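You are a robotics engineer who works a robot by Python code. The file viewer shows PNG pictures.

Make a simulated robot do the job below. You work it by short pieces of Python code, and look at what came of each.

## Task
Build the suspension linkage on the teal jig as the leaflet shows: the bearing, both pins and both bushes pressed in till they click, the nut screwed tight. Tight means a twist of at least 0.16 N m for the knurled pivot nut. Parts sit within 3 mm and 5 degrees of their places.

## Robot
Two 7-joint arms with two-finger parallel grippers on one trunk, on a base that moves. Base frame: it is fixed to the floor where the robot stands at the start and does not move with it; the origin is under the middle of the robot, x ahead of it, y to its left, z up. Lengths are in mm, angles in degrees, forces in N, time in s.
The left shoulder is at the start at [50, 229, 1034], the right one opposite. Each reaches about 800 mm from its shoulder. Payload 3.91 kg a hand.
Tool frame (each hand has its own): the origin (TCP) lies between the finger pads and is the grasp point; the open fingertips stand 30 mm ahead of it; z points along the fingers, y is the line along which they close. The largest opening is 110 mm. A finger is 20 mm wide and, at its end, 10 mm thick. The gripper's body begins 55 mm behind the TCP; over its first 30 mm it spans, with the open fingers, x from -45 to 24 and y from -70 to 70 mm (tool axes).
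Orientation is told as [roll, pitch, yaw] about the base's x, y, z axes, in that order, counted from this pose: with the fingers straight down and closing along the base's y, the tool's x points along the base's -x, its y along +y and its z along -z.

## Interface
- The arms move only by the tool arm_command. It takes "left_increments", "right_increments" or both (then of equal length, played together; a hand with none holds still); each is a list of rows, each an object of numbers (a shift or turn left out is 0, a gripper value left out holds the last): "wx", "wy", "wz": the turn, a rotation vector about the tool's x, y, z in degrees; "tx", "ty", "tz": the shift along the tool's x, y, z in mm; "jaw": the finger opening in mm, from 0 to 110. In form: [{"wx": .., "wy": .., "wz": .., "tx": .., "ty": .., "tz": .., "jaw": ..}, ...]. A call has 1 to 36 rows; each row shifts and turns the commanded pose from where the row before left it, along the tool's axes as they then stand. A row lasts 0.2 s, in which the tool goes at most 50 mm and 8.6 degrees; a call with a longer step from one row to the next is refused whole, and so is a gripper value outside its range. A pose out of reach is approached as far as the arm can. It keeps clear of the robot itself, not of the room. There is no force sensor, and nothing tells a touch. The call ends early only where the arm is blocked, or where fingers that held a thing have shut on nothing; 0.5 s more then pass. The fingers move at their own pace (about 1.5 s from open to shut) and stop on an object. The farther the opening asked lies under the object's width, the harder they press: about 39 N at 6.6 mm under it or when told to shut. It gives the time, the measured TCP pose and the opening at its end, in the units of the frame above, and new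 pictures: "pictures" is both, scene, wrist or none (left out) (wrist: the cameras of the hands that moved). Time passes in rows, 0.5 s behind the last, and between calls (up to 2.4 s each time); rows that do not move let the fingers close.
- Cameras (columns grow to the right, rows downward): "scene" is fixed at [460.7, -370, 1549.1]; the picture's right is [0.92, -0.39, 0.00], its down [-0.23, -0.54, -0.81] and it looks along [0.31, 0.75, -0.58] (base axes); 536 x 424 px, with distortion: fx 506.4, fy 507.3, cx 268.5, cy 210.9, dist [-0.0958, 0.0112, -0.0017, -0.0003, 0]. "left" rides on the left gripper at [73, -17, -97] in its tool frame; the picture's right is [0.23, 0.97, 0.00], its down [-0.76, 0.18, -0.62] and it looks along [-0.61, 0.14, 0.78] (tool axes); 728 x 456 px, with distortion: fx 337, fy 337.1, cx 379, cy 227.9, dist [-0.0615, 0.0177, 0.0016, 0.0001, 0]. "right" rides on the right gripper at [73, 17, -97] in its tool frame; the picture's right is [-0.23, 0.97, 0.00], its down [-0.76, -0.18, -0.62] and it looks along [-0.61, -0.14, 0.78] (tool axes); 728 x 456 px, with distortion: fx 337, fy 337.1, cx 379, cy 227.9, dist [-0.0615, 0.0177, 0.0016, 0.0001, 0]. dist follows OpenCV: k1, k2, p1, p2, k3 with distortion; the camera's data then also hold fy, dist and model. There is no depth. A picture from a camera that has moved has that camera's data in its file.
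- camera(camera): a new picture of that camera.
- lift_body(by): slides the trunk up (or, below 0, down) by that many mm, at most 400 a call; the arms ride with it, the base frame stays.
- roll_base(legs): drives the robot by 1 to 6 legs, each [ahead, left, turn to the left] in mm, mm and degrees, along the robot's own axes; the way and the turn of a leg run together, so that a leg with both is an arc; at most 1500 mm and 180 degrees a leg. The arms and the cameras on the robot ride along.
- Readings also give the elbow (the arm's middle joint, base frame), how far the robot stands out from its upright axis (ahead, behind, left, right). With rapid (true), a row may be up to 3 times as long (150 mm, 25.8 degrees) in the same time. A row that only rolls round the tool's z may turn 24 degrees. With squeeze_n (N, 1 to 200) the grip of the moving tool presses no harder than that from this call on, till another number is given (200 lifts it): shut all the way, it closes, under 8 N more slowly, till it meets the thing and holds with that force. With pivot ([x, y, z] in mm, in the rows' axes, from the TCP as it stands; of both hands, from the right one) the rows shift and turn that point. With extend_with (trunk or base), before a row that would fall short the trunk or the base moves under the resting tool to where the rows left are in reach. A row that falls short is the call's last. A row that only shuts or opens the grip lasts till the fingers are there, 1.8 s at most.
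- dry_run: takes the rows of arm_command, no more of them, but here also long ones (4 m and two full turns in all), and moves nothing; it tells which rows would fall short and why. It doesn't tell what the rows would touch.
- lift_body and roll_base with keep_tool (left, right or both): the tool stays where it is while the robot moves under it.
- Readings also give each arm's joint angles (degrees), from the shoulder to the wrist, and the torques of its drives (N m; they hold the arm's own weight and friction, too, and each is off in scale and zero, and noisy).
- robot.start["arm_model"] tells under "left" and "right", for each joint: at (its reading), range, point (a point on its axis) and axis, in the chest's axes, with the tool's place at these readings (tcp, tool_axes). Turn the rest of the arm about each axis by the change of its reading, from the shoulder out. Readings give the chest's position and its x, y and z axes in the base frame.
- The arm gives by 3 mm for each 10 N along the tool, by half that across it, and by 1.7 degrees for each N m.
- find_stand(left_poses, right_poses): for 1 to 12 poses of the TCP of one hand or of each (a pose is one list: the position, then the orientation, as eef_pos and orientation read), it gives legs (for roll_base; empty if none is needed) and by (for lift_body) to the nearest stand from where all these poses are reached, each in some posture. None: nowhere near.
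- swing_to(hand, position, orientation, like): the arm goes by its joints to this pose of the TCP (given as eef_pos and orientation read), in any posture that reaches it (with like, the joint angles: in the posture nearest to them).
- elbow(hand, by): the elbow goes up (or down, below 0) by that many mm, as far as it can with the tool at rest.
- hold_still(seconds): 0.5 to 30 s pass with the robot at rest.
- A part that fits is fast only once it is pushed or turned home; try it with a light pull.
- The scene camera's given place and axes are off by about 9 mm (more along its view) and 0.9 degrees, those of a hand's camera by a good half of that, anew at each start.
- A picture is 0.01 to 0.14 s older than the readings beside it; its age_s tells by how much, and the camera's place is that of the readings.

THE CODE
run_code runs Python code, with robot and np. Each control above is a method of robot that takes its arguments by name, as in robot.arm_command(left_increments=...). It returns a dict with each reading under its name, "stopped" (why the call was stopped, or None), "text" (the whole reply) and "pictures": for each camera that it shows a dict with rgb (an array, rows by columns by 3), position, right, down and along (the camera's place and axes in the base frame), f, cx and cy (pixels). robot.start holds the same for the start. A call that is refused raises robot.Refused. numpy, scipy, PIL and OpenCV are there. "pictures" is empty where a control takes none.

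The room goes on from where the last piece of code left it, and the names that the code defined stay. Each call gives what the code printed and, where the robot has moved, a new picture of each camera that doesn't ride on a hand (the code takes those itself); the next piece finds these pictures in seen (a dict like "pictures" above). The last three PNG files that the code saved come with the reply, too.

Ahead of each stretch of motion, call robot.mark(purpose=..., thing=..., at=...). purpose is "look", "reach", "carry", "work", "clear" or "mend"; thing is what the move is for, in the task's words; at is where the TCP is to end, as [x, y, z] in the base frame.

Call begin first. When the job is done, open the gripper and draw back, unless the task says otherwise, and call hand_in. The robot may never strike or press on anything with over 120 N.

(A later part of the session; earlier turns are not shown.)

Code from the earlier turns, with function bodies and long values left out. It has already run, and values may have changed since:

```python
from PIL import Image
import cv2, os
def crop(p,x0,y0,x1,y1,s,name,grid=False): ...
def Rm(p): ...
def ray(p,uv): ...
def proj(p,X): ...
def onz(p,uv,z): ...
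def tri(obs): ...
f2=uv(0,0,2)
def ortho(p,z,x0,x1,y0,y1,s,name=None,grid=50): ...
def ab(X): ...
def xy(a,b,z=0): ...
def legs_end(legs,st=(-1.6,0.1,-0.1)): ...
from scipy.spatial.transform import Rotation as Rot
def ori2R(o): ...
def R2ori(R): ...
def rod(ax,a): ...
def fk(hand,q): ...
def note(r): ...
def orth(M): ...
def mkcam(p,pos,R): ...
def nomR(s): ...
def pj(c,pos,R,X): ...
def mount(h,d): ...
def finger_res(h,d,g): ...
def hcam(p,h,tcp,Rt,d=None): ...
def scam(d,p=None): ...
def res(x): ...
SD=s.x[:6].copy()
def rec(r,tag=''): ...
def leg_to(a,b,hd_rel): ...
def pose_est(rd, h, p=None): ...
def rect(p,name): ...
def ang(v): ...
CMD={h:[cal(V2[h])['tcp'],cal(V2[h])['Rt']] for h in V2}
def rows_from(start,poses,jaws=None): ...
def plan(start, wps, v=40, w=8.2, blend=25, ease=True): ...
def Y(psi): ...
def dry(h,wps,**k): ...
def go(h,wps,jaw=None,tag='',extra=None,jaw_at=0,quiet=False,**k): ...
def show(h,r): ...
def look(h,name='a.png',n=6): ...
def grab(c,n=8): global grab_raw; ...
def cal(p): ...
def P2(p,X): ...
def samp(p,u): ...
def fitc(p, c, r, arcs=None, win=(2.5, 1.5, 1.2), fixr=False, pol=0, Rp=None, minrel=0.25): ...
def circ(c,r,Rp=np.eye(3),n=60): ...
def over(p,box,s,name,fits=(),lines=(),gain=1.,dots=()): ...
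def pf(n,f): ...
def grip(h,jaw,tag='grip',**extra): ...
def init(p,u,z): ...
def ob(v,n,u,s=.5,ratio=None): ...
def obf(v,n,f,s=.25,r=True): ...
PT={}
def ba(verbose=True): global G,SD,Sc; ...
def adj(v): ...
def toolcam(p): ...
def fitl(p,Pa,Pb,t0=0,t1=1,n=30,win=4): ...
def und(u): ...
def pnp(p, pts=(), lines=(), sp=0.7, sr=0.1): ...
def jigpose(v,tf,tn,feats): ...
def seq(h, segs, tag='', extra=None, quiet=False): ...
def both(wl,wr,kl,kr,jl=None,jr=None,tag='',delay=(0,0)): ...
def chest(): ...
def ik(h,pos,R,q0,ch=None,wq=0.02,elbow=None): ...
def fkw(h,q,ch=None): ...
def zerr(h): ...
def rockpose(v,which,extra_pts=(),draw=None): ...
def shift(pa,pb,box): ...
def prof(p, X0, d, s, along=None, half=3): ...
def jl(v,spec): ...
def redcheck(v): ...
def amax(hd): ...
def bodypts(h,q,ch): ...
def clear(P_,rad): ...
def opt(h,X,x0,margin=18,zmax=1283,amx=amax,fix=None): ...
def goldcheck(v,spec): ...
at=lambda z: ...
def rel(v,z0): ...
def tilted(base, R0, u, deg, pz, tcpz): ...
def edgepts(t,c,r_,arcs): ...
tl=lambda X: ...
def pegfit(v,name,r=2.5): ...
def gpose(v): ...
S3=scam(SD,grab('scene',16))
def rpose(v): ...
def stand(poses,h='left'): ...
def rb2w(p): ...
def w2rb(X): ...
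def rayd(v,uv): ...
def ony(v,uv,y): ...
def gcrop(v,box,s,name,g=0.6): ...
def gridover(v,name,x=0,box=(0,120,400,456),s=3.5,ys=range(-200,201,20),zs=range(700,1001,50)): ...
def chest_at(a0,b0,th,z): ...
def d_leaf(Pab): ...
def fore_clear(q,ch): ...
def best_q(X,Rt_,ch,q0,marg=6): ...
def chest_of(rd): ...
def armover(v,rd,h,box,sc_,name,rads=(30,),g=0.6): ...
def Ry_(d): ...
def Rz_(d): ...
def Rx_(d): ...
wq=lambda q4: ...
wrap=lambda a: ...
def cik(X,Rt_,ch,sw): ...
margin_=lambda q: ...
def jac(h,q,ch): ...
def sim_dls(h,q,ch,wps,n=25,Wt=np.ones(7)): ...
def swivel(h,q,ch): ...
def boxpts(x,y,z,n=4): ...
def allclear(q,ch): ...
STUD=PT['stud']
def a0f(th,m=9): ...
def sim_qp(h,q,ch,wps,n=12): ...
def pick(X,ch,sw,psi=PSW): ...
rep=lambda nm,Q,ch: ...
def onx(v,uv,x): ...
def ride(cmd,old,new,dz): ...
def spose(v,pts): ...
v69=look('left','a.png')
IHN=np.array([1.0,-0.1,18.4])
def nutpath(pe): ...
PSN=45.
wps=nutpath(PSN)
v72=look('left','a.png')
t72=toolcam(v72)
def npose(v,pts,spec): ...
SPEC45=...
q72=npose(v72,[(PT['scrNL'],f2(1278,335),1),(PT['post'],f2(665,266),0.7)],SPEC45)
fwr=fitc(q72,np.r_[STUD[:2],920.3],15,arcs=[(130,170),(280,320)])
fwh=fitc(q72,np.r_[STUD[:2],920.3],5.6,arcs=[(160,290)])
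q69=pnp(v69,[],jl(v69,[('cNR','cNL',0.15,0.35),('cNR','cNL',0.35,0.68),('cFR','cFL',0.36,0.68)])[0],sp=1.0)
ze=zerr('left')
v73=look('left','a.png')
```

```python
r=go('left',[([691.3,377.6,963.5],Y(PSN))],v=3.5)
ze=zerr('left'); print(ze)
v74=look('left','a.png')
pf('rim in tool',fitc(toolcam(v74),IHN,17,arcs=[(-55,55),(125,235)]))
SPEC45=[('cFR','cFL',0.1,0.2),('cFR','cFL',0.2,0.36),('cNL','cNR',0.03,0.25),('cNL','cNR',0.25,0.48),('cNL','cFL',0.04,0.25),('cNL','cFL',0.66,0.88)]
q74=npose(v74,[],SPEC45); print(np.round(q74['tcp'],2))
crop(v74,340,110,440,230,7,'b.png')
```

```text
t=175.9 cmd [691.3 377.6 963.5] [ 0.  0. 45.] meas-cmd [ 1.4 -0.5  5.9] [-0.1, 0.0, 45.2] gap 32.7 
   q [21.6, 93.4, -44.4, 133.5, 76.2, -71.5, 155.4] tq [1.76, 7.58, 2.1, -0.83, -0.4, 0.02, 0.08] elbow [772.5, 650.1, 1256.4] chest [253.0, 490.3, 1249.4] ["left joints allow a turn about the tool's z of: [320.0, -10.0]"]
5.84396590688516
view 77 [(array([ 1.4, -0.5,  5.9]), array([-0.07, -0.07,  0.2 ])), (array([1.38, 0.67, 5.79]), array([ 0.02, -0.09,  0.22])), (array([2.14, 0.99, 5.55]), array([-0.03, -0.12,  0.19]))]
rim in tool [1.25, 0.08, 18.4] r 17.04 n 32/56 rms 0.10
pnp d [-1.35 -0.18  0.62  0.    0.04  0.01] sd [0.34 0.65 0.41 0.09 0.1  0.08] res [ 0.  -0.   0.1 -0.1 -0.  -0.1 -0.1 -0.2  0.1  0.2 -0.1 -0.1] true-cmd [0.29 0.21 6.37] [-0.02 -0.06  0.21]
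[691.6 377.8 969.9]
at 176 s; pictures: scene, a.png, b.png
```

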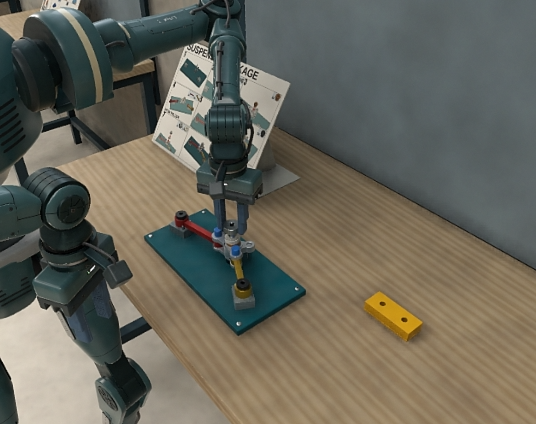

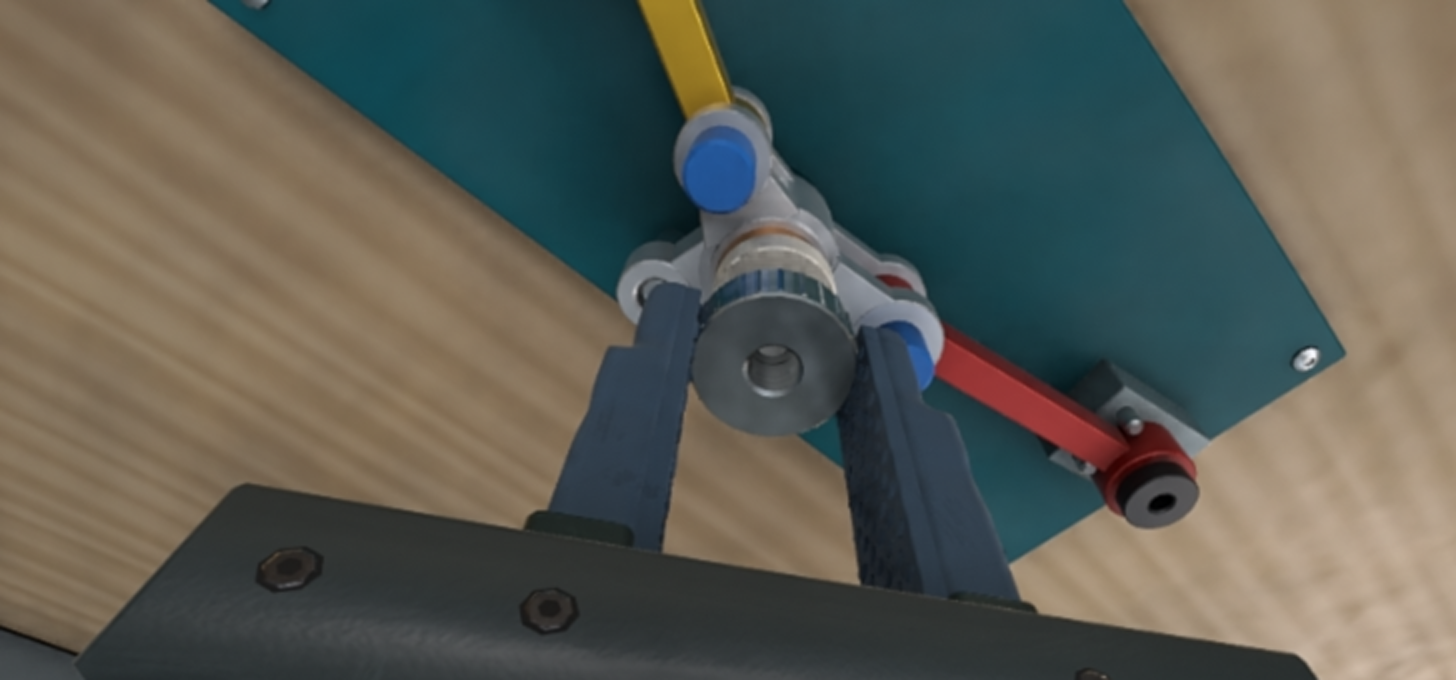

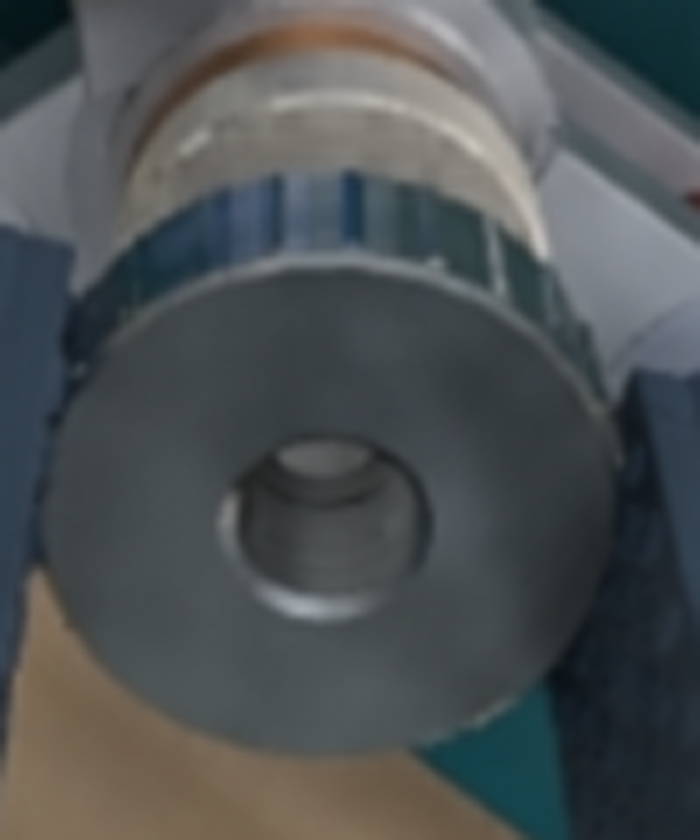

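```python
def roll(h,deg,pivot=None,step=24.0,pre=(),post=(),tag='roll',**extra):
    n=int(np.ceil(abs(deg)/step-1e-9)); rows=list(pre)+[{'wz':float(deg/n)} for _ in range(n)]+list(post)
    kw={h+'_increments':rows}; kw.update(extra)
    if pivot is not None: kw['pivot']=[float(x) for x in pivot]
    r=robot.arm_command(**kw)
    p,R_=CMD[h]; pv=np.zeros(3) if pivot is None else np.array(pivot,float)
    for w in rows:
        c=p+R_@(pv+np.array([w.get('tx',0),w.get('ty',0),w.get('tz',0)]))
        R_=R_@Rot.from_rotvec(np.radians([w.get('wx',0),w.get('wy',0),w.get('wz',0)])).as_matrix(); p=c-R_@pv
    CMD[h]=[p,R_]; rec(r,tag); show(h,r)
    if r['stopped']: print('STOPPED',r['stopped'])
    return r
robot.mark(purpose='work',thing='knurled pivot nut',at=[691.0,377.5,961.5])
try:
    r=roll('left',315,pivot=[1.1,0,0])
except robot.Refused as e:
    print('refused',e); r=None
if r:
    print(zerr('left')); v75=look('left','a.png'); crop(v75,340,110,440,230,7,'b.png')
    pf('rim in tool',fitc(toolcam(v75),IHN,17,arcs=[(-55,55),(125,235)]))
```

```text
t=179.1 cmd [690.5 377.9 963.5] [ 0.  0. 90.] meas-cmd [1.  0.1 5.5] [-0.2, 0.2, 90.2] gap 32.6 
   q [15.4, 93.9, -38.9, 133.9, 75.7, -70.4, -159.0] tq [1.93, 9.17, 3.1, -0.76, -0.23, -0.07, 0.02] elbow [775.1, 650.6, 1258.2] chest [253.3, 490.0, 1249.2] ["left joints allow a turn about the tool's z of: [10.0, -330.0]"]
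4.909479367446693
view 78 [(array([0.98, 0.08, 5.5 ]), array([-0.2, -0.2,  0.2])), (array([0.8 , 0.12, 4.32]), array([-0.32, -0.22,  0.1 ])), (array([0.39, 1.64, 5.17]), array([-0.15, -0.15, -0.04]))]
rim in tool [0.91, 0.0, 18.4] r 17.05 n 45/56 rms 0.08
at 179 s; pictures: scene, a.png, b.png
```

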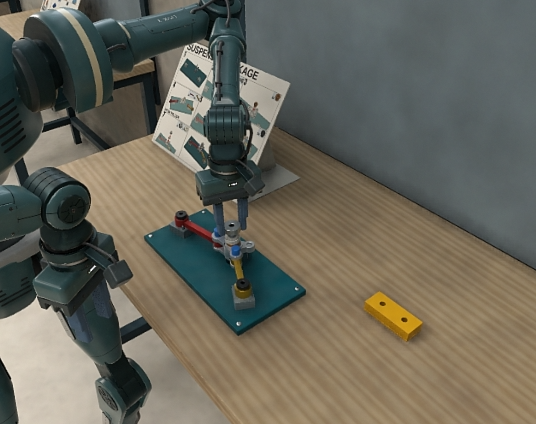

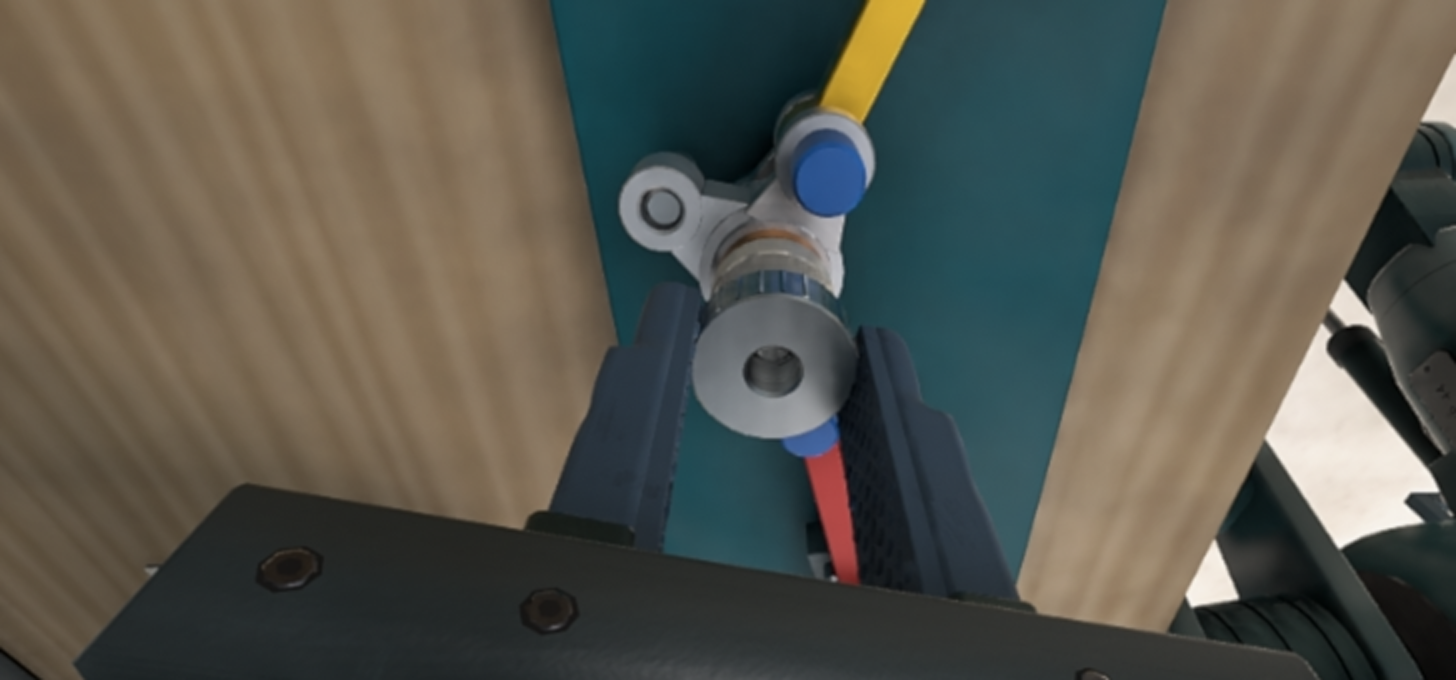

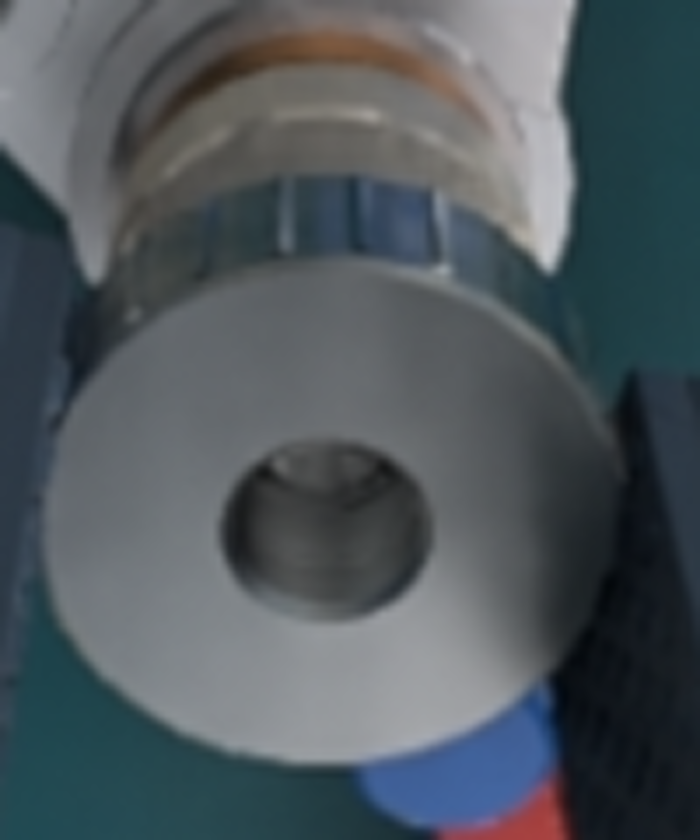

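```python
def zpose(v,spec,pts=()):
    LLs,lf_=jl(v,spec); q=pnp(v,list(pts),LLs,sp=3.0,sr=0.12); return q
SPEC90=[('cFR','cFL',0.19,0.33),('cFR','cFL',0.33,0.5),('cNR','cNL',0.1,0.35),('cNR','cNL',0.35,0.6),('cNR','cNL',0.6,0.85)]
def postpt(v,q):
    f=fitc(q,PT['post'],4.0); return (PT['post'],np.array(proj(q,f['c'])).ravel(),0.4)
q75=zpose(v75,SPEC90,[(PT['post'],f2(662,208),0.5)]); print(np.round(q75['tcp'],2))
q74=zpose(v74,SPEC45); print(np.round(q74['tcp'],2))
for v in (v74,v75):
    print([np.round(v['rd']['left_eef_pos'],1)], np.round(v['tcp'],2))
S8=scam(SD,grab('scene',16)); gcrop(S8,(205,205,265,265),15,'a.png',0.8)
```

```text
pnp d [-0.66 -0.06 -0.41  0.02 -0.07  0.04] sd [0.29 0.31 0.36 0.12 0.12 0.1 ] res [ 1.7 -0.2 -0.5 -0.5 -0.4 -0.3 -0.2 -0.1 -0.1 -0.1  0.1  0.2] true-cmd [0.06 0.55 4.58] [-0.2  -0.26  0.13]
[690.6 378.5 968.1]
pnp d [-1.41 -0.24  0.73 -0.    0.01 -0.01] sd [0.43 0.95 0.51 0.11 0.11 0.09] res [ 0.  -0.   0.1 -0.1 -0.  -0.   0.  -0.   0.1  0.2 -0.1 -0.2] true-cmd [0.23 0.14 6.47] [-0.03 -0.08  0.19]
[691.5 377.7 970. ]
[array([692.7, 377.1, 969.4])] [692.9 378.  969.2]
[array([691.5, 378. , 969. ])] [691.2 378.5 968.5]
at 179 s; pictures: a.png
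```

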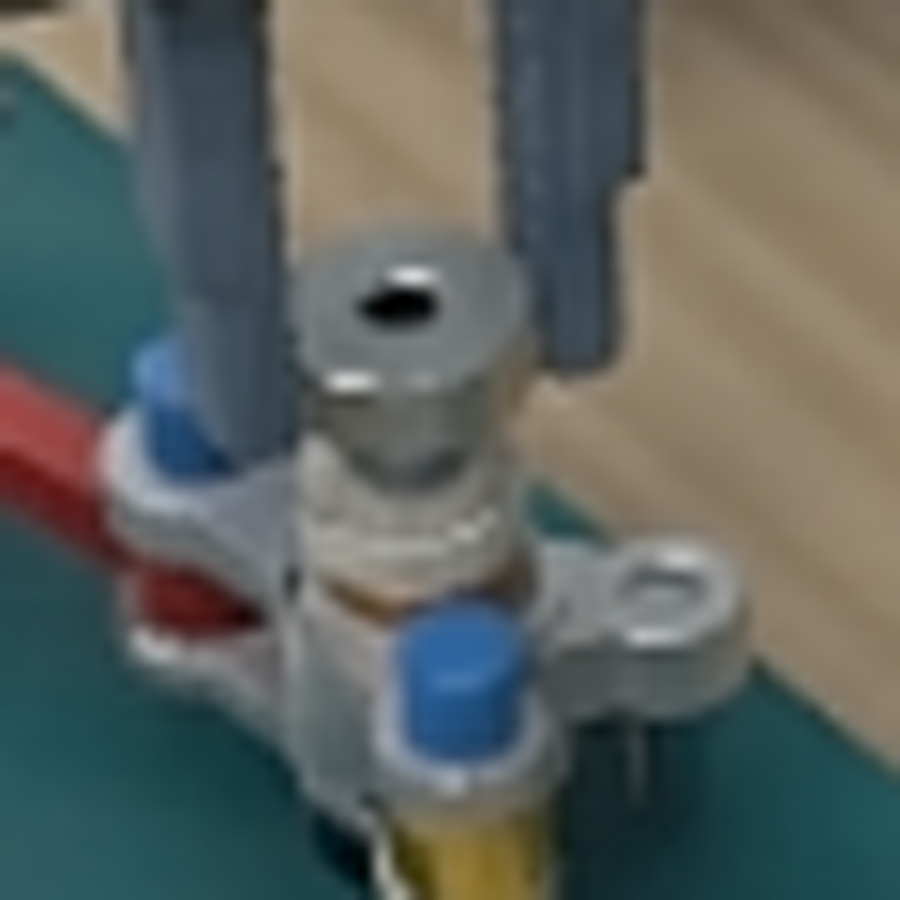

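```python
r=roll('left',-322,pre=[{'tz':-4.3},{'jaw':44},{'tx':0.9,'wz':-2}],post=[{'wz':0},{'jaw':0}])
print(zerr('left')); v76=look('left','a.png'); crop(v76,340,110,440,230,7,'b.png')
pf('rim in tool',fitc(toolcam(v76),np.array([0,0,18.4]),17,arcs=[(-55,55),(125,235)]))
q76=zpose(v76,SPEC45); print(np.round(q76['tcp'],2))
```

```text
t=183.8 cmd [690.5 377.  967.8] [ 0.  0. 54.] meas-cmd [ 2.8  0.8 -1.2] [0.0, -0.3, 54.2] gap 32.6 
   q [17.4, 93.1, -40.4, 133.6, 75.9, -71.8, 165.0] tq [4.07, 9.73, 5.69, 0.55, 0.27, -0.07, 0.1] elbow [772.3, 647.9, 1258.3] chest [253.8, 489.1, 1249.9] ["left joints allow a turn about the tool's z of: [330.0, 0.0]"]
-0.5166458880241862
view 79 [(array([ 2.78,  0.78, -1.2 ]), array([ 0.24, -0.18,  0.2 ])), (array([0.97, 0.18, 0.17]), array([ 0.33, -0.07,  0.31])), (array([0.28, 1.77, 0.34]), array([ 0.26, -0.05,  0.14]))]
rim in tool [0.62, 0.04, 18.4] r 17.04 n 39/56 rms 0.10
pnp d [-0.57 -0.5   0.73  0.   -0.02  0.03] sd [0.45 0.98 0.5  0.11 0.12 0.1 ] res [-0.  -0.  -0.  -0.  -0.  -0.  -0.1 -0.  -0.2 -0.2 -0.5  1.1] true-cmd [0.78 0.41 0.5 ] [ 0.28 -0.12  0.24]
[691.3 377.4 968.3]
at 184 s; pictures: scene, a.png, b.png
```

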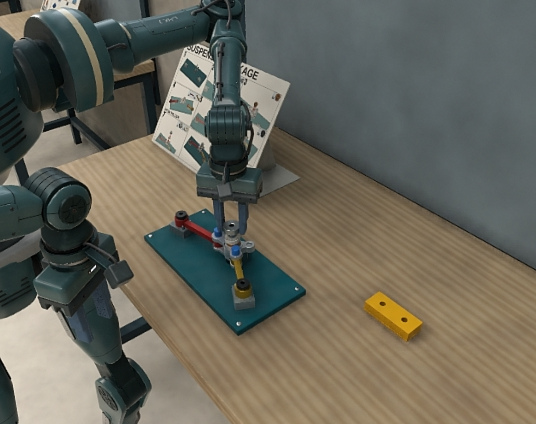

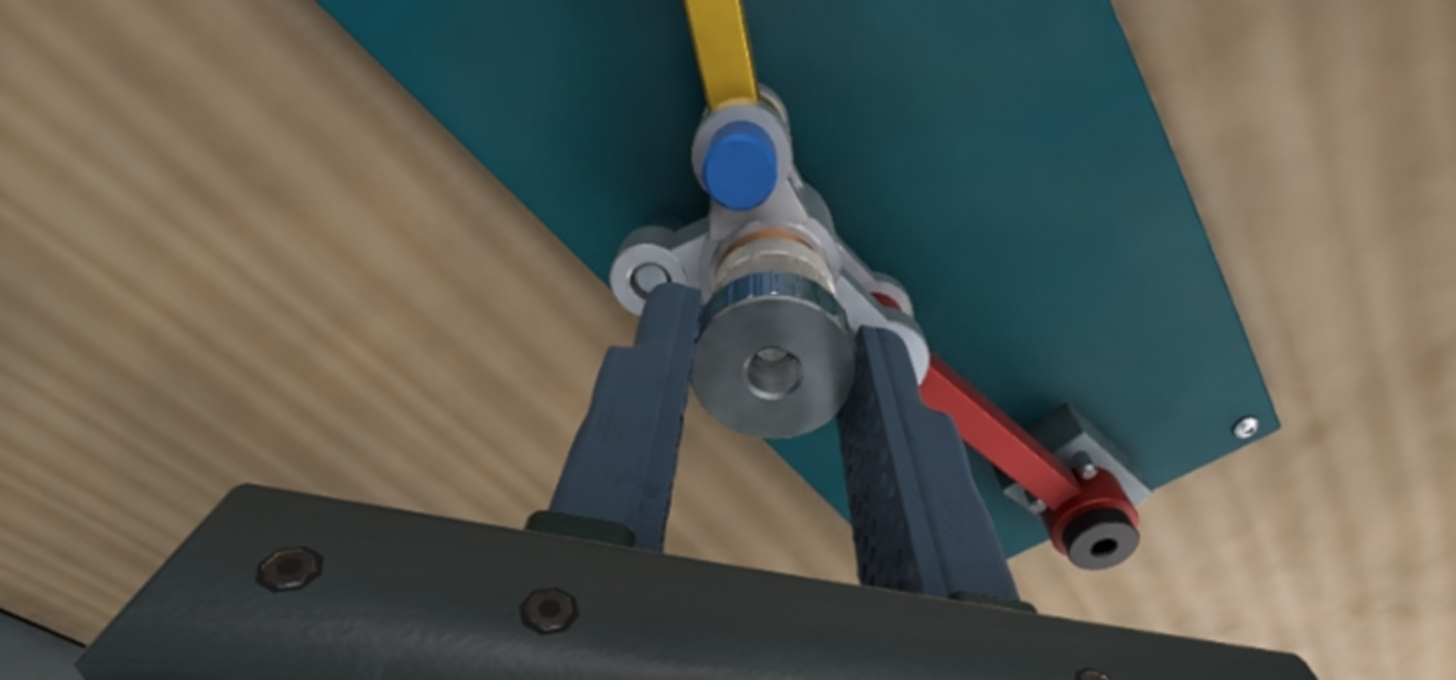

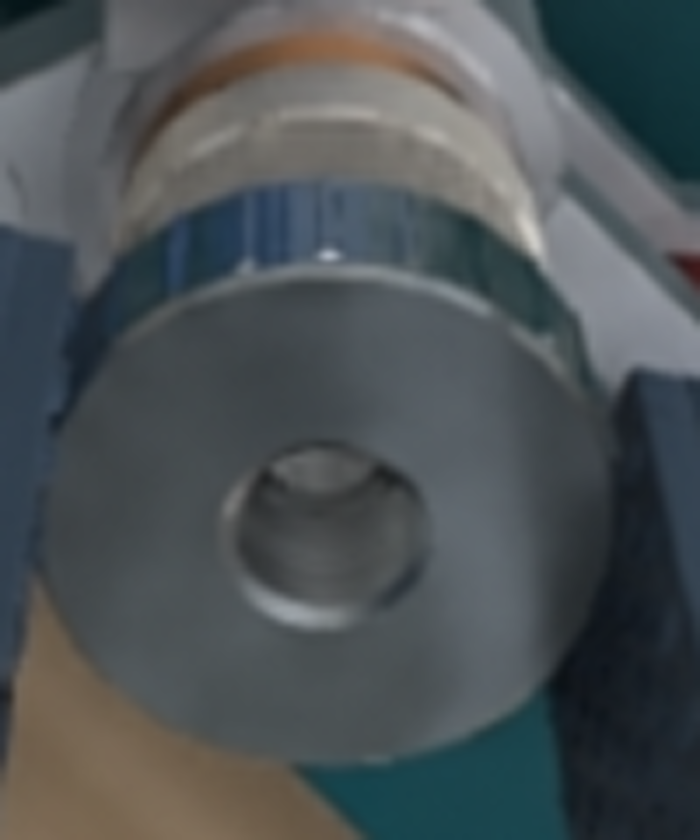

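```python
r=roll('left',328,pivot=[0.5,0,0],pre=[{'tz':2.5}])
print(zerr('left')); v77=look('left','a.png'); crop(v77,340,110,440,230,7,'b.png')
pf('rim in tool',fitc(toolcam(v77),np.array([0.5,0,18.4]),17,arcs=[(-55,55),(125,235)]))
q77=zpose(v77,SPEC90); print(np.round(q77['tcp'],2)); q=zpose(v75,SPEC90); print(np.round(q['tcp'],2))
S9=scam(SD,grab('scene',16)); print(shift(S8,S9,(226,220,238,230)))
```

```text
t=187.2 cmd [690.3 377.1 965.3] [ 0.  0. 86.] meas-cmd [ 0.4 -0.1  1. ] [-0.1, 0.0, 86.3] gap 32.4 
   q [18.9, 93.3, -42.0, 133.8, 75.7, -71.3, -162.9] tq [2.99, 9.01, 5.03, 0.06, 0.11, 0.35, 0.06] elbow [772.0, 647.3, 1253.6] chest [254.3, 489.7, 1248.1] ["left joints allow a turn about the tool's z of: [10.0, -330.0]"]
1.1300587787400218
view 80 [(array([ 0.44, -0.12,  1.  ]), array([-0.01, -0.1 ,  0.3 ])), (array([1.58, 0.35, 1.26]), array([-0.09, -0.13,  0.31])), (array([0.53, 1.96, 0.74]), array([-0.04, -0.02,  0.23]))]
rim in tool [0.57, 0.06, 18.4] r 17.02 n 40/56 rms 0.09
pnp d [-0.06 -0.02  0.67  0.02  0.01  0.07] sd [0.91 2.88 0.36 0.12 0.12 0.1 ] res [-0.2  0.  -0.   0.3 -0.3 -0.2 -0.1  0.2  0.2  0.5] true-cmd [0.79 0.71 1.67] [-0.02 -0.08  0.35]
[691.  377.8 967. ]
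pnp d [-0.34 -0.1  -0.26  0.01  0.    0.02] sd [0.91 2.88 0.36 0.12 0.12 0.1 ] res [-0.  -0.   0.   0.1 -0.1 -0.1 -0.   0.   0.1  0.2] true-cmd [0.38 0.51 4.73] [-0.21 -0.19  0.11]
[690.9 378.4 968.2]
[-0.13, 0.57, 0.9]
at 187 s; pictures: scene, a.png, b.png
```

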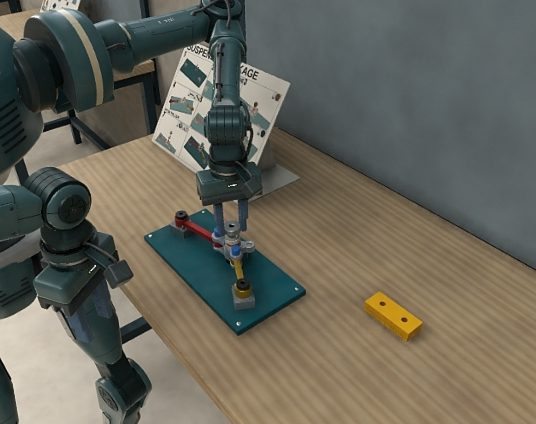

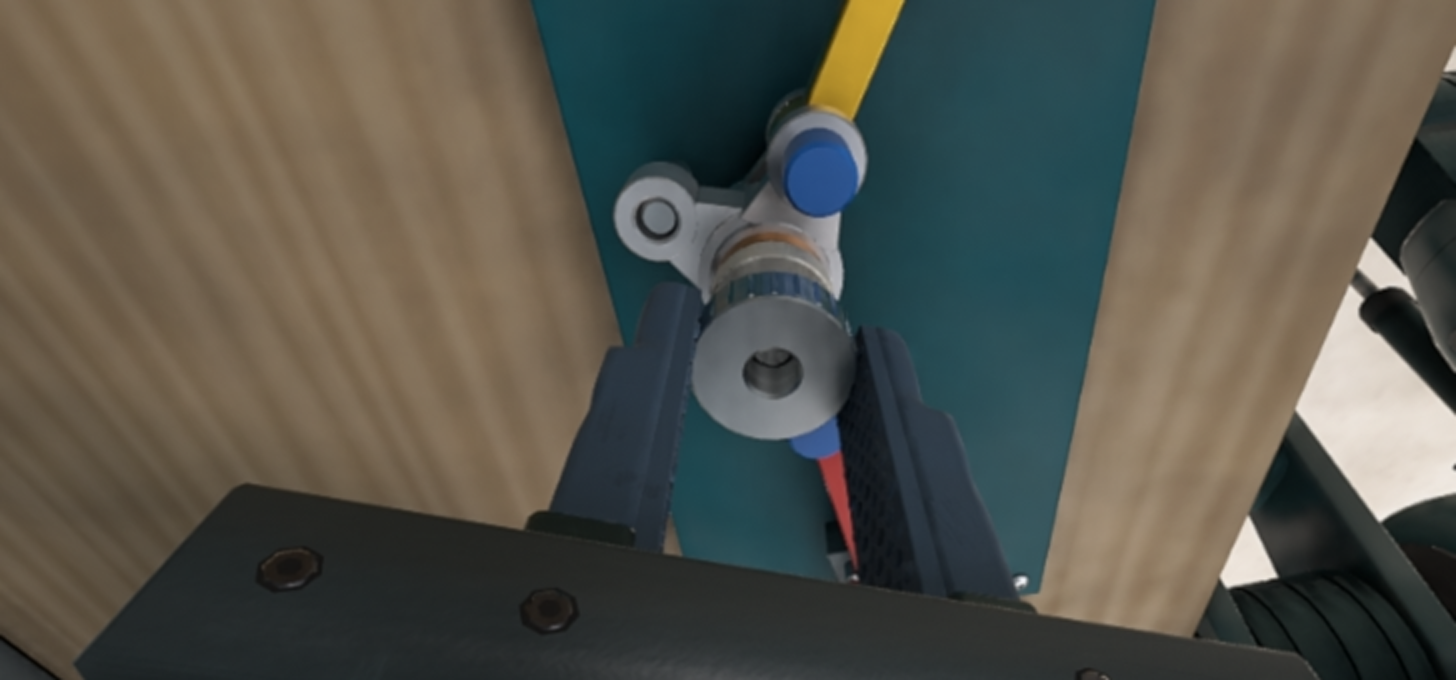

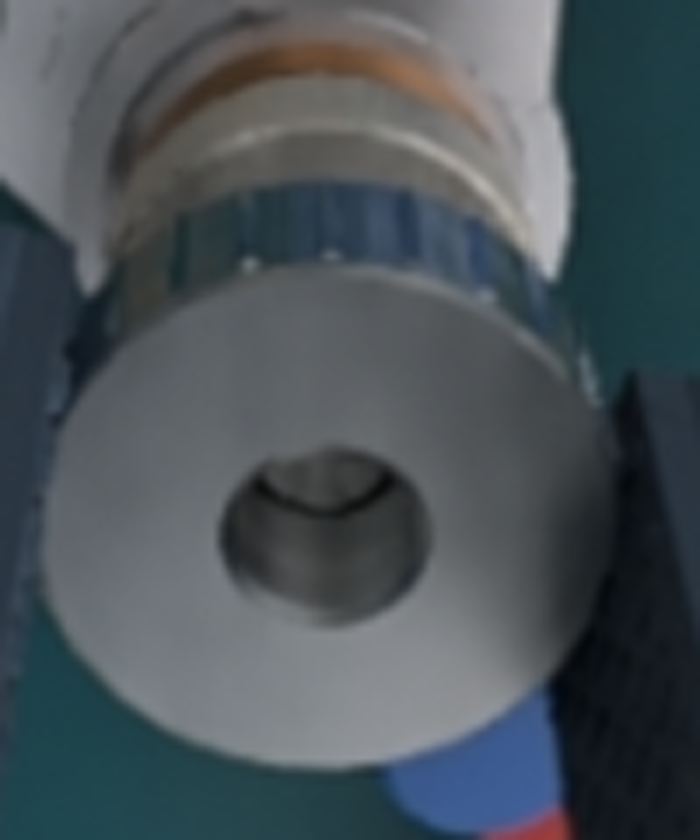

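```python
def stroke(deg=330,back=330,feed=1.4,**extra):
    n=14; pre=[{'jaw':43}]+[{'wz':-back/n}]*n+[{'wz':0},{'jaw':0}]+([{'tz':feed}] if feed else [])
    r=roll('left',deg,pre=pre,**extra); return r
def ncheck(name='a.png',spec=None):
    v=look('left',name); f=fitc(toolcam(v),np.array([0.5,0,18.4]),17,arcs=[(-55,55),(125,235)]); pf('rim in tool',f)
    if spec: q=zpose(v,spec); print('true',np.round(q['tcp'],2))
    s_=scam(SD,grab('scene',16)); print('scene shift',shift(S8,s_,(226,220,238,230)))
    return v,s_
NV=[]
for k in range(2):
    r=stroke(feed=0.6 if k==0 else 1.4); NV.append(ncheck(spec=SPEC90))
    if r['stopped'] or r['left_joint torques'][6]<-0.1: break
crop(NV[-1][0],340,110,440,230,7,'b.png'); gcrop(NV[-1][1],(205,205,265,265),15,'c.png',0.8)
```

```text
t=195.3 cmd [690.3 377.1 964.7] [ 0.  0. 86.] meas-cmd [ 0.6  0.6 -1.5] [0.0, 0.0, 86.3] gap 31.9 
   q [13.0, 93.3, -36.8, 133.6, 75.5, -70.7, -162.8] tq [4.89, 10.19, 7.07, 0.04, -0.05, -0.04, 0.14] elbow [772.7, 646.7, 1257.2] chest [254.7, 489.5, 1248.1] ["left joints allow a turn about the tool's z of: [10.0, -330.0]"]
view 81 [(array([ 0.64,  0.58, -1.5 ]), array([0. , 0. , 0.3])), (array([ 1.15,  0.31, -1.23]), array([-0.  ,  0.06,  0.24])), (array([ 0.5 ,  1.9 , -0.38]), array([0.09, 0.  , 0.15]))]
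rim in tool [-0.4, 0.31, 18.4] r 17.22 n 43/56 rms 0.09
pnp d [-0.01 -0.    0.59  0.    0.    0.01] sd [0.91 2.88 0.35 0.12 0.12 0.1 ] res [-0.1  0.   0.   0.  -0.   0.  -0.   0.  -0.   0.1] true-cmd [ 0.75  0.93 -0.44] [0.03 0.02 0.24]
true [691.  378.  964.3]
scene shift [-0.14, 0.81, 0.79]
t=203.0 cmd [690.3 377.1 963.3] [ 0.  0. 86.] meas-cmd [ 1.2 -0.1  0.4] [-0.2, 0.0, 85.9] gap 32.0 
   q [9.6, 93.3, -33.4, 133.5, 75.4, -70.6, -163.0] tq [2.94, 10.72, 4.99, 0.7, 0.4, -0.39, 0.05] elbow [774.5, 646.8, 1259.6] chest [253.4, 490.0, 1249.1] ["left joints allow a turn about the tool's z of: [10.0, -330.0]"]
view 82 [(array([ 1.24, -0.12,  0.4 ]), array([-0.01, -0.2 , -0.1 ])), (array([ 0.31, -0.16,  1.11]), array([-0.07, -0.06, -0.09])), (array([1.2 , 1.05, 0.73]), array([-0.04, -0.08, -0.21]))]
rim in tool [-0.77, 0.14, 18.4] r 17.07 n 40/56 rms 0.08
pnp d [-0.48 -0.14 -0.01  0.01  0.    0.02] sd [0.91 2.88 0.35 0.12 0.12 0.1 ] res [-0.1  0.1  0.1 -0.  -0.1 -0.1  0.   0.   0.   0.2] true-cmd [0.43 0.11 0.73] [-0.04 -0.11 -0.12]
true [690.7 377.2 964. ]
scene shift [-0.25, 1.6, 0.87]
at 203 s; pictures: scene, a.png, b.png, c.png
```

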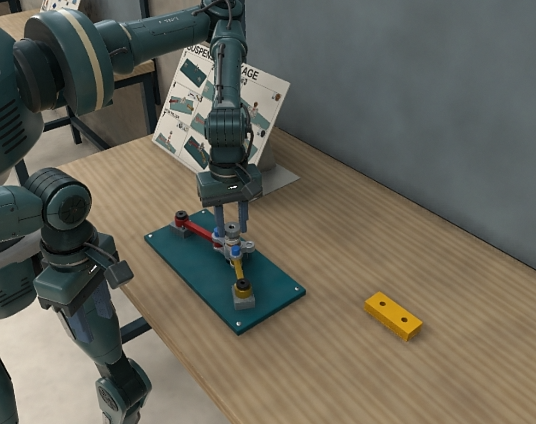

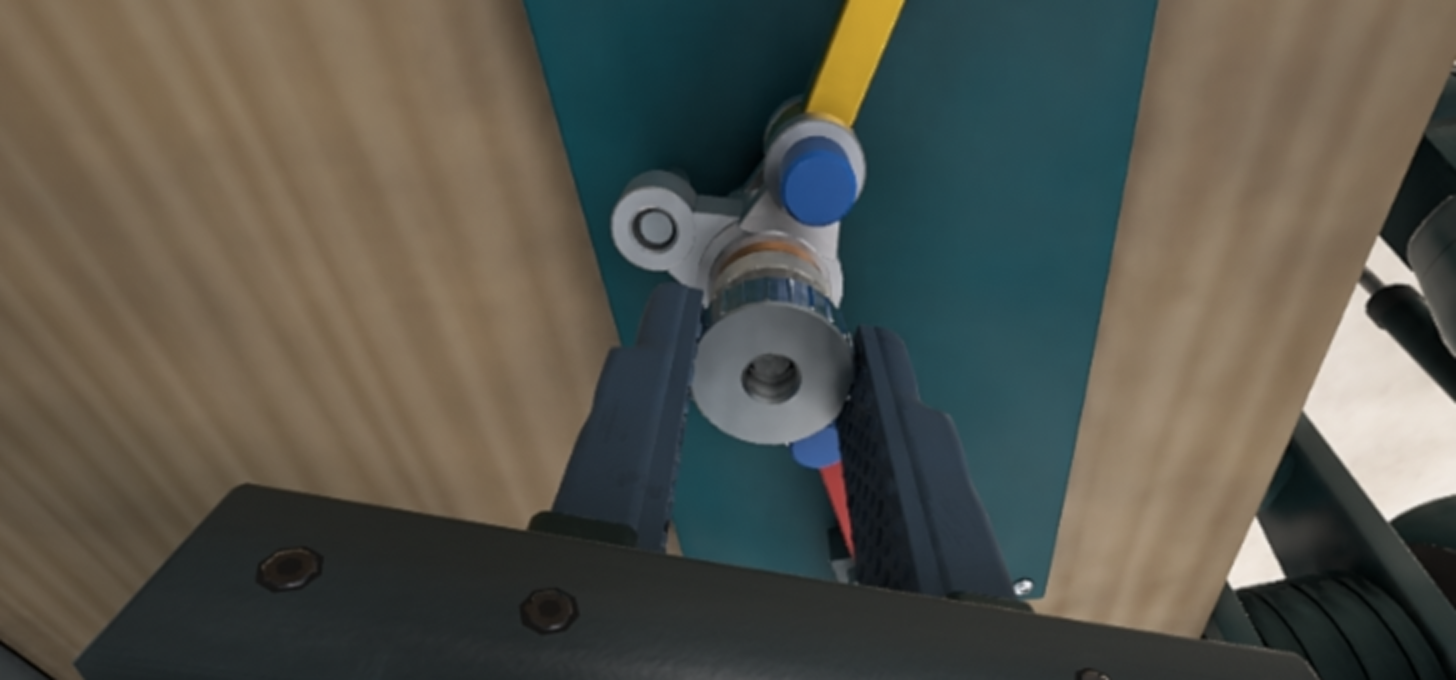

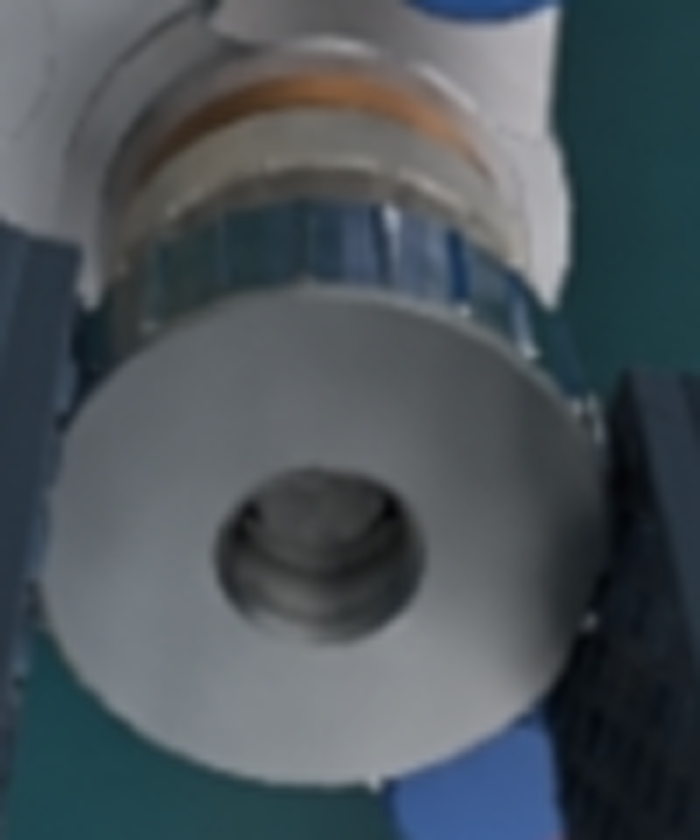

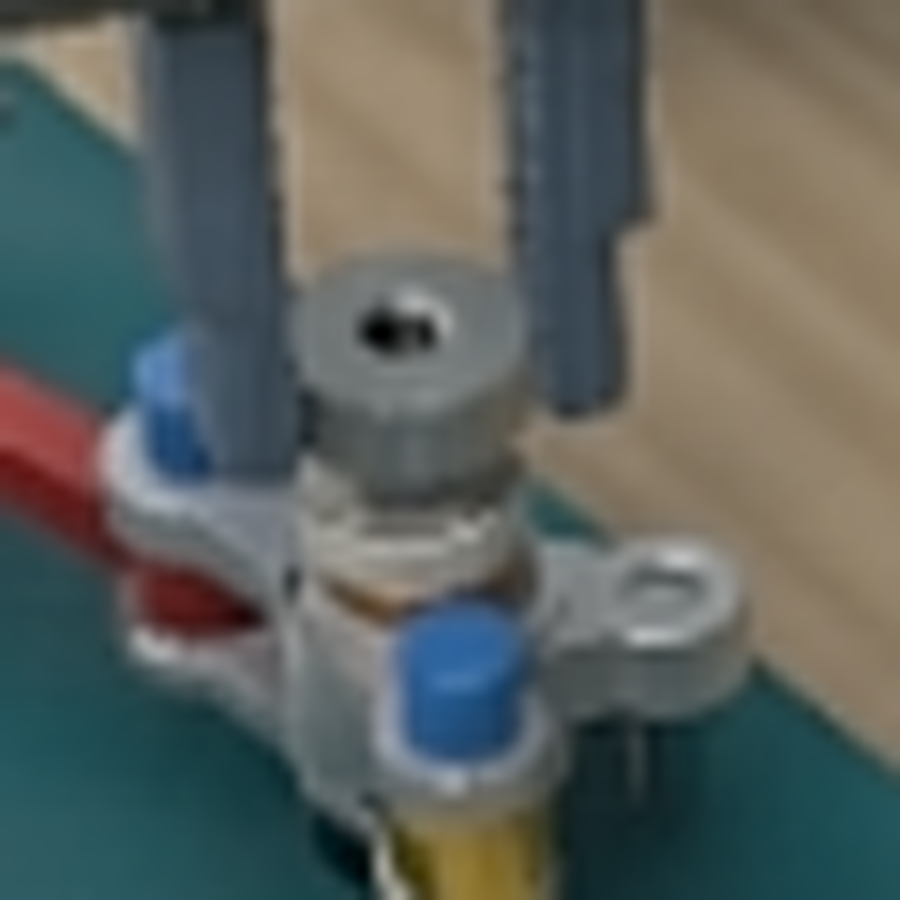

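```python
r=stroke(feed=1.2); NV.append(ncheck(spec=SPEC90))
crop(NV[-1][0],340,110,440,230,7,'b.png'); gcrop(NV[-1][1],(205,205,265,265),15,'c.png',0.8)
```

```text
t=211.2 cmd [690.3 377.1 962.1] [ 0.  0. 86.] meas-cmd [0.5 1.1 0.4] [0.0, -0.1, 87.3] gap 32.1 
   q [7.6, 93.7, -31.8, 133.4, 75.7, -70.0, -161.8] tq [3.78, 8.92, 5.95, 0.04, -0.59, 0.0, -0.44] elbow [774.5, 648.8, 1261.3] chest [253.1, 490.5, 1249.2] ["left joints allow a turn about the tool's z of: [10.0, -330.0]"]
view 83 [(array([0.54, 1.08, 0.4 ]), array([ 0.1 , -0.01,  1.3 ])), (array([0.09, 1.1 , 1.78]), array([-0.02,  0.15,  1.27])), (array([0.83, 1.93, 1.8 ]), array([0.07, 0.07, 1.19]))]
rim in tool [0.54, 0.08, 18.4] r 17.03 n 38/56 rms 0.08
pnp d [0.09 0.03 0.09 0.   0.   0.01] sd [0.91 2.88 0.34 0.12 0.12 0.1 ] res [-0.1  0.  -0.   0.  -0.1  0.  -0.   0.   0.1  0. ] true-cmd [0.57 1.4  1.41] [0.05 0.07 1.26]
true [690.8 378.5 963.5]
scene shift [-0.28, 1.75, 0.84]
at 211 s; pictures: scene, a.png, b.png, c.png
```

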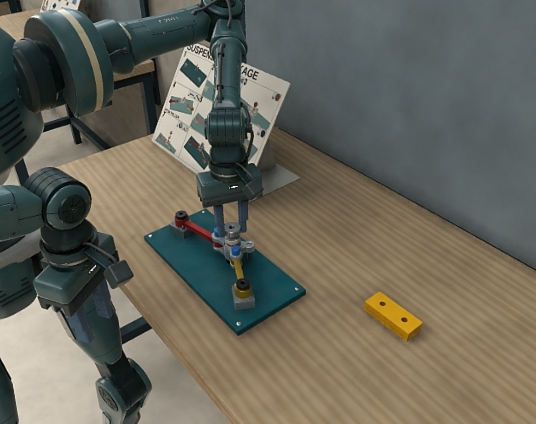

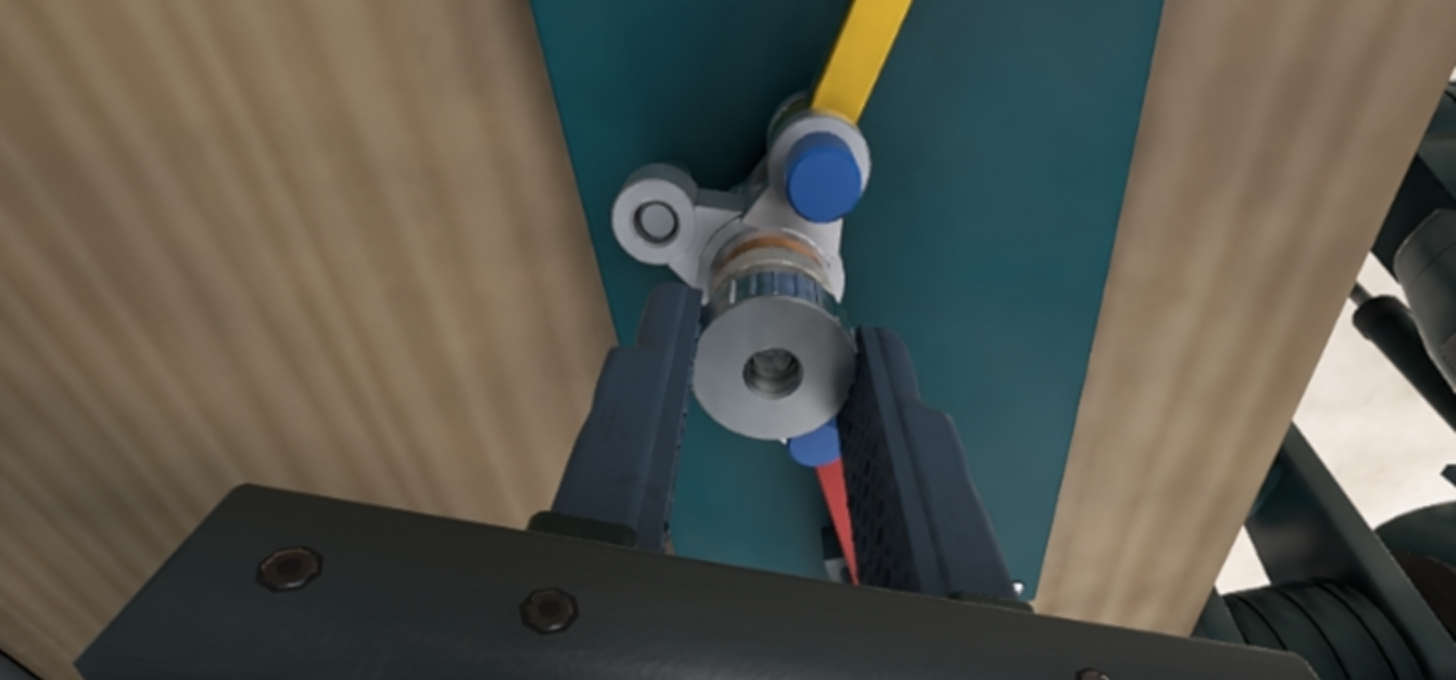

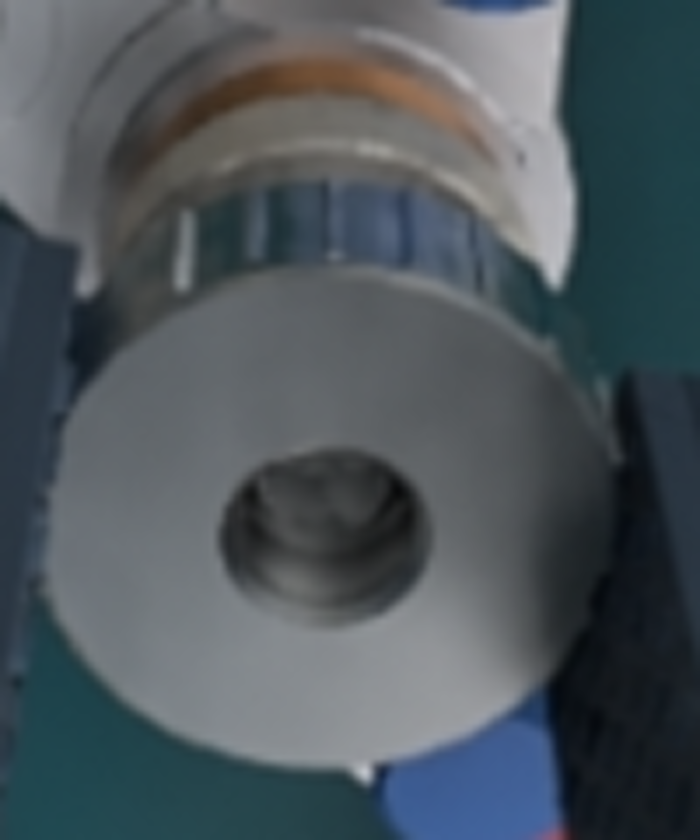

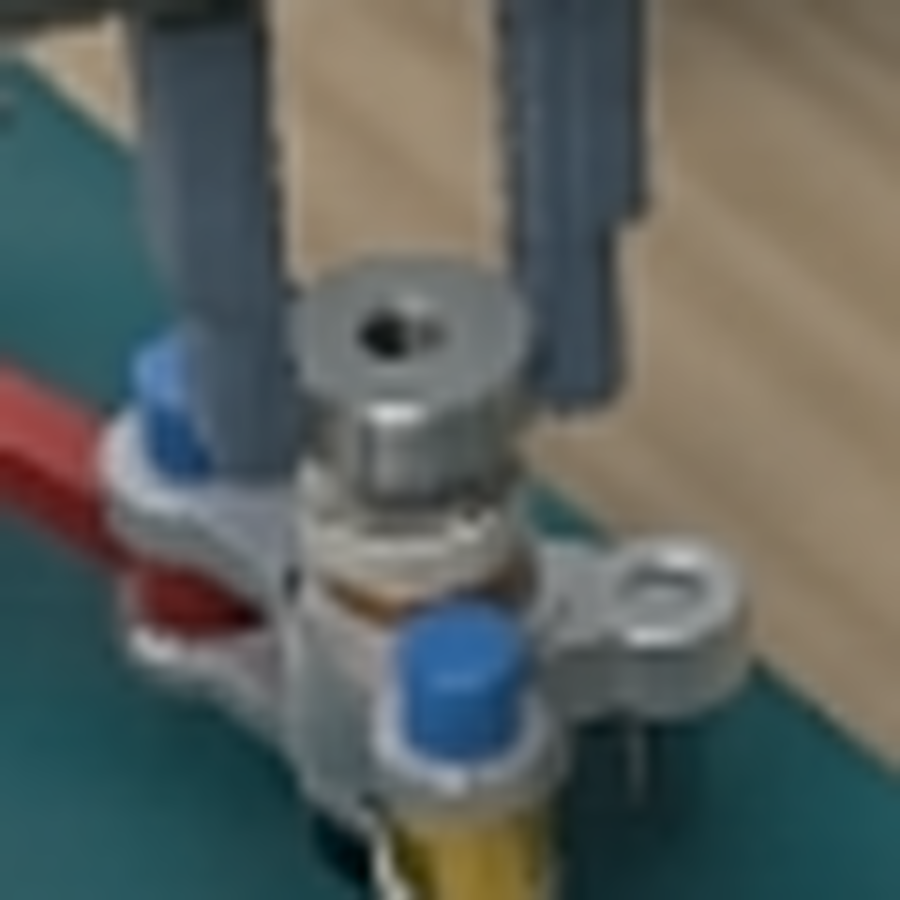

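```python
S10=scam(SD,grab('scene',24)); v80=NV[-1][0]
q80=zpose(v80,SPEC90+[('cNL','cFL',0.01,0.08)],[(PT['post'],f2(656,216),0.5),(PT['scrNL'],f2(1018,588),1.5)]); print(np.round(q80['tcp'],2))
for zz in (943,944,945,946):
    f=fitc(q80,np.r_[STUD[:2],zz],17,arcs=[(30,140),(215,320)]); pf('nut rim',f)
def sover(v,box,s_,name,cs,g=0.8):
    a=np.array(v['avg'],float)[box[1]:box[3],box[0]:box[2]]
    im=cv2.resize((255*(np.clip(a,0,255)/255)**g).astype(np.uint8),None,fx=s_,fy=s_,interpolation=cv2.INTER_CUBIC); im0=im.copy()
    for c,rr,col in cs:
        for X in circ(np.array(c,float),rr,n=48):
            uv=np.array(proj(v,X)).ravel(); cv2.circle(im,(int((uv[0]-box[0]+.5)*s_),int((uv[1]-box[1]+.5)*s_)),1,col,-1)
    Image.fromarray(np.hstack([im0,im])).save(name)
c2=STUD[:2]
sover(S10,(218,216,248,252),22,'a.png',[(np.r_[c2,945],17,(255,0,0)),(np.r_[c2,933],17,(255,255,0)),(np.r_[c2,921],15,(0,255,0)),(np.r_[c2,914],15,(0,0,255)),(np.r_[c2,921],10,(255,0,255))])
c3=np.array(xy(1138.2,462.8,0))[:2]
sover(S3,(264,132,294,168),22,'b.png',[(np.r_[c3,872],17,(255,0,0)),(np.r_[c3,860],17,(255,255,0)),(np.r_[c3,850],10,(255,0,255))],g=0.6)
sover(S8,(218,216,248,252),22,'c.png',[(np.r_[c2,949.7],17,(255,0,0)),(np.r_[c2,937.7],17,(255,255,0)),(np.r_[c2,921],15,(0,255,0)),(np.r_[c2,927.7],10,(255,0,255))])
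```

```text
pnp d [-0.48  0.74 -0.36 -0.25 -0.16  0.1 ] sd [0.29 0.36 0.35 0.15 0.14 0.1 ] res [ 0.5  0.6 -1.7  0.6 -0.3 -0.4 -0.5 -0.7  0.1  0.3  0.2  0.3  0.4  0.4
 -2.  -3.5] true-cmd [0.01 2.12 0.97] [-0.2  -0.09  1.35]
[690.3 379.2 963.1]
nut rim [690.0, 379.64, 943.0] r 17.25 n 39/55 rms 0.08
nut rim [690.12, 379.04, 944.0] r 17.10 n 39/55 rms 0.09
nut rim [690.25, 378.44, 945.0] r 16.96 n 39/55 rms 0.08
nut rim [690.38, 377.84, 946.0] r 16.81 n 39/55 rms 0.08
at 211 s; pictures: a.png, b.png, c.png
```

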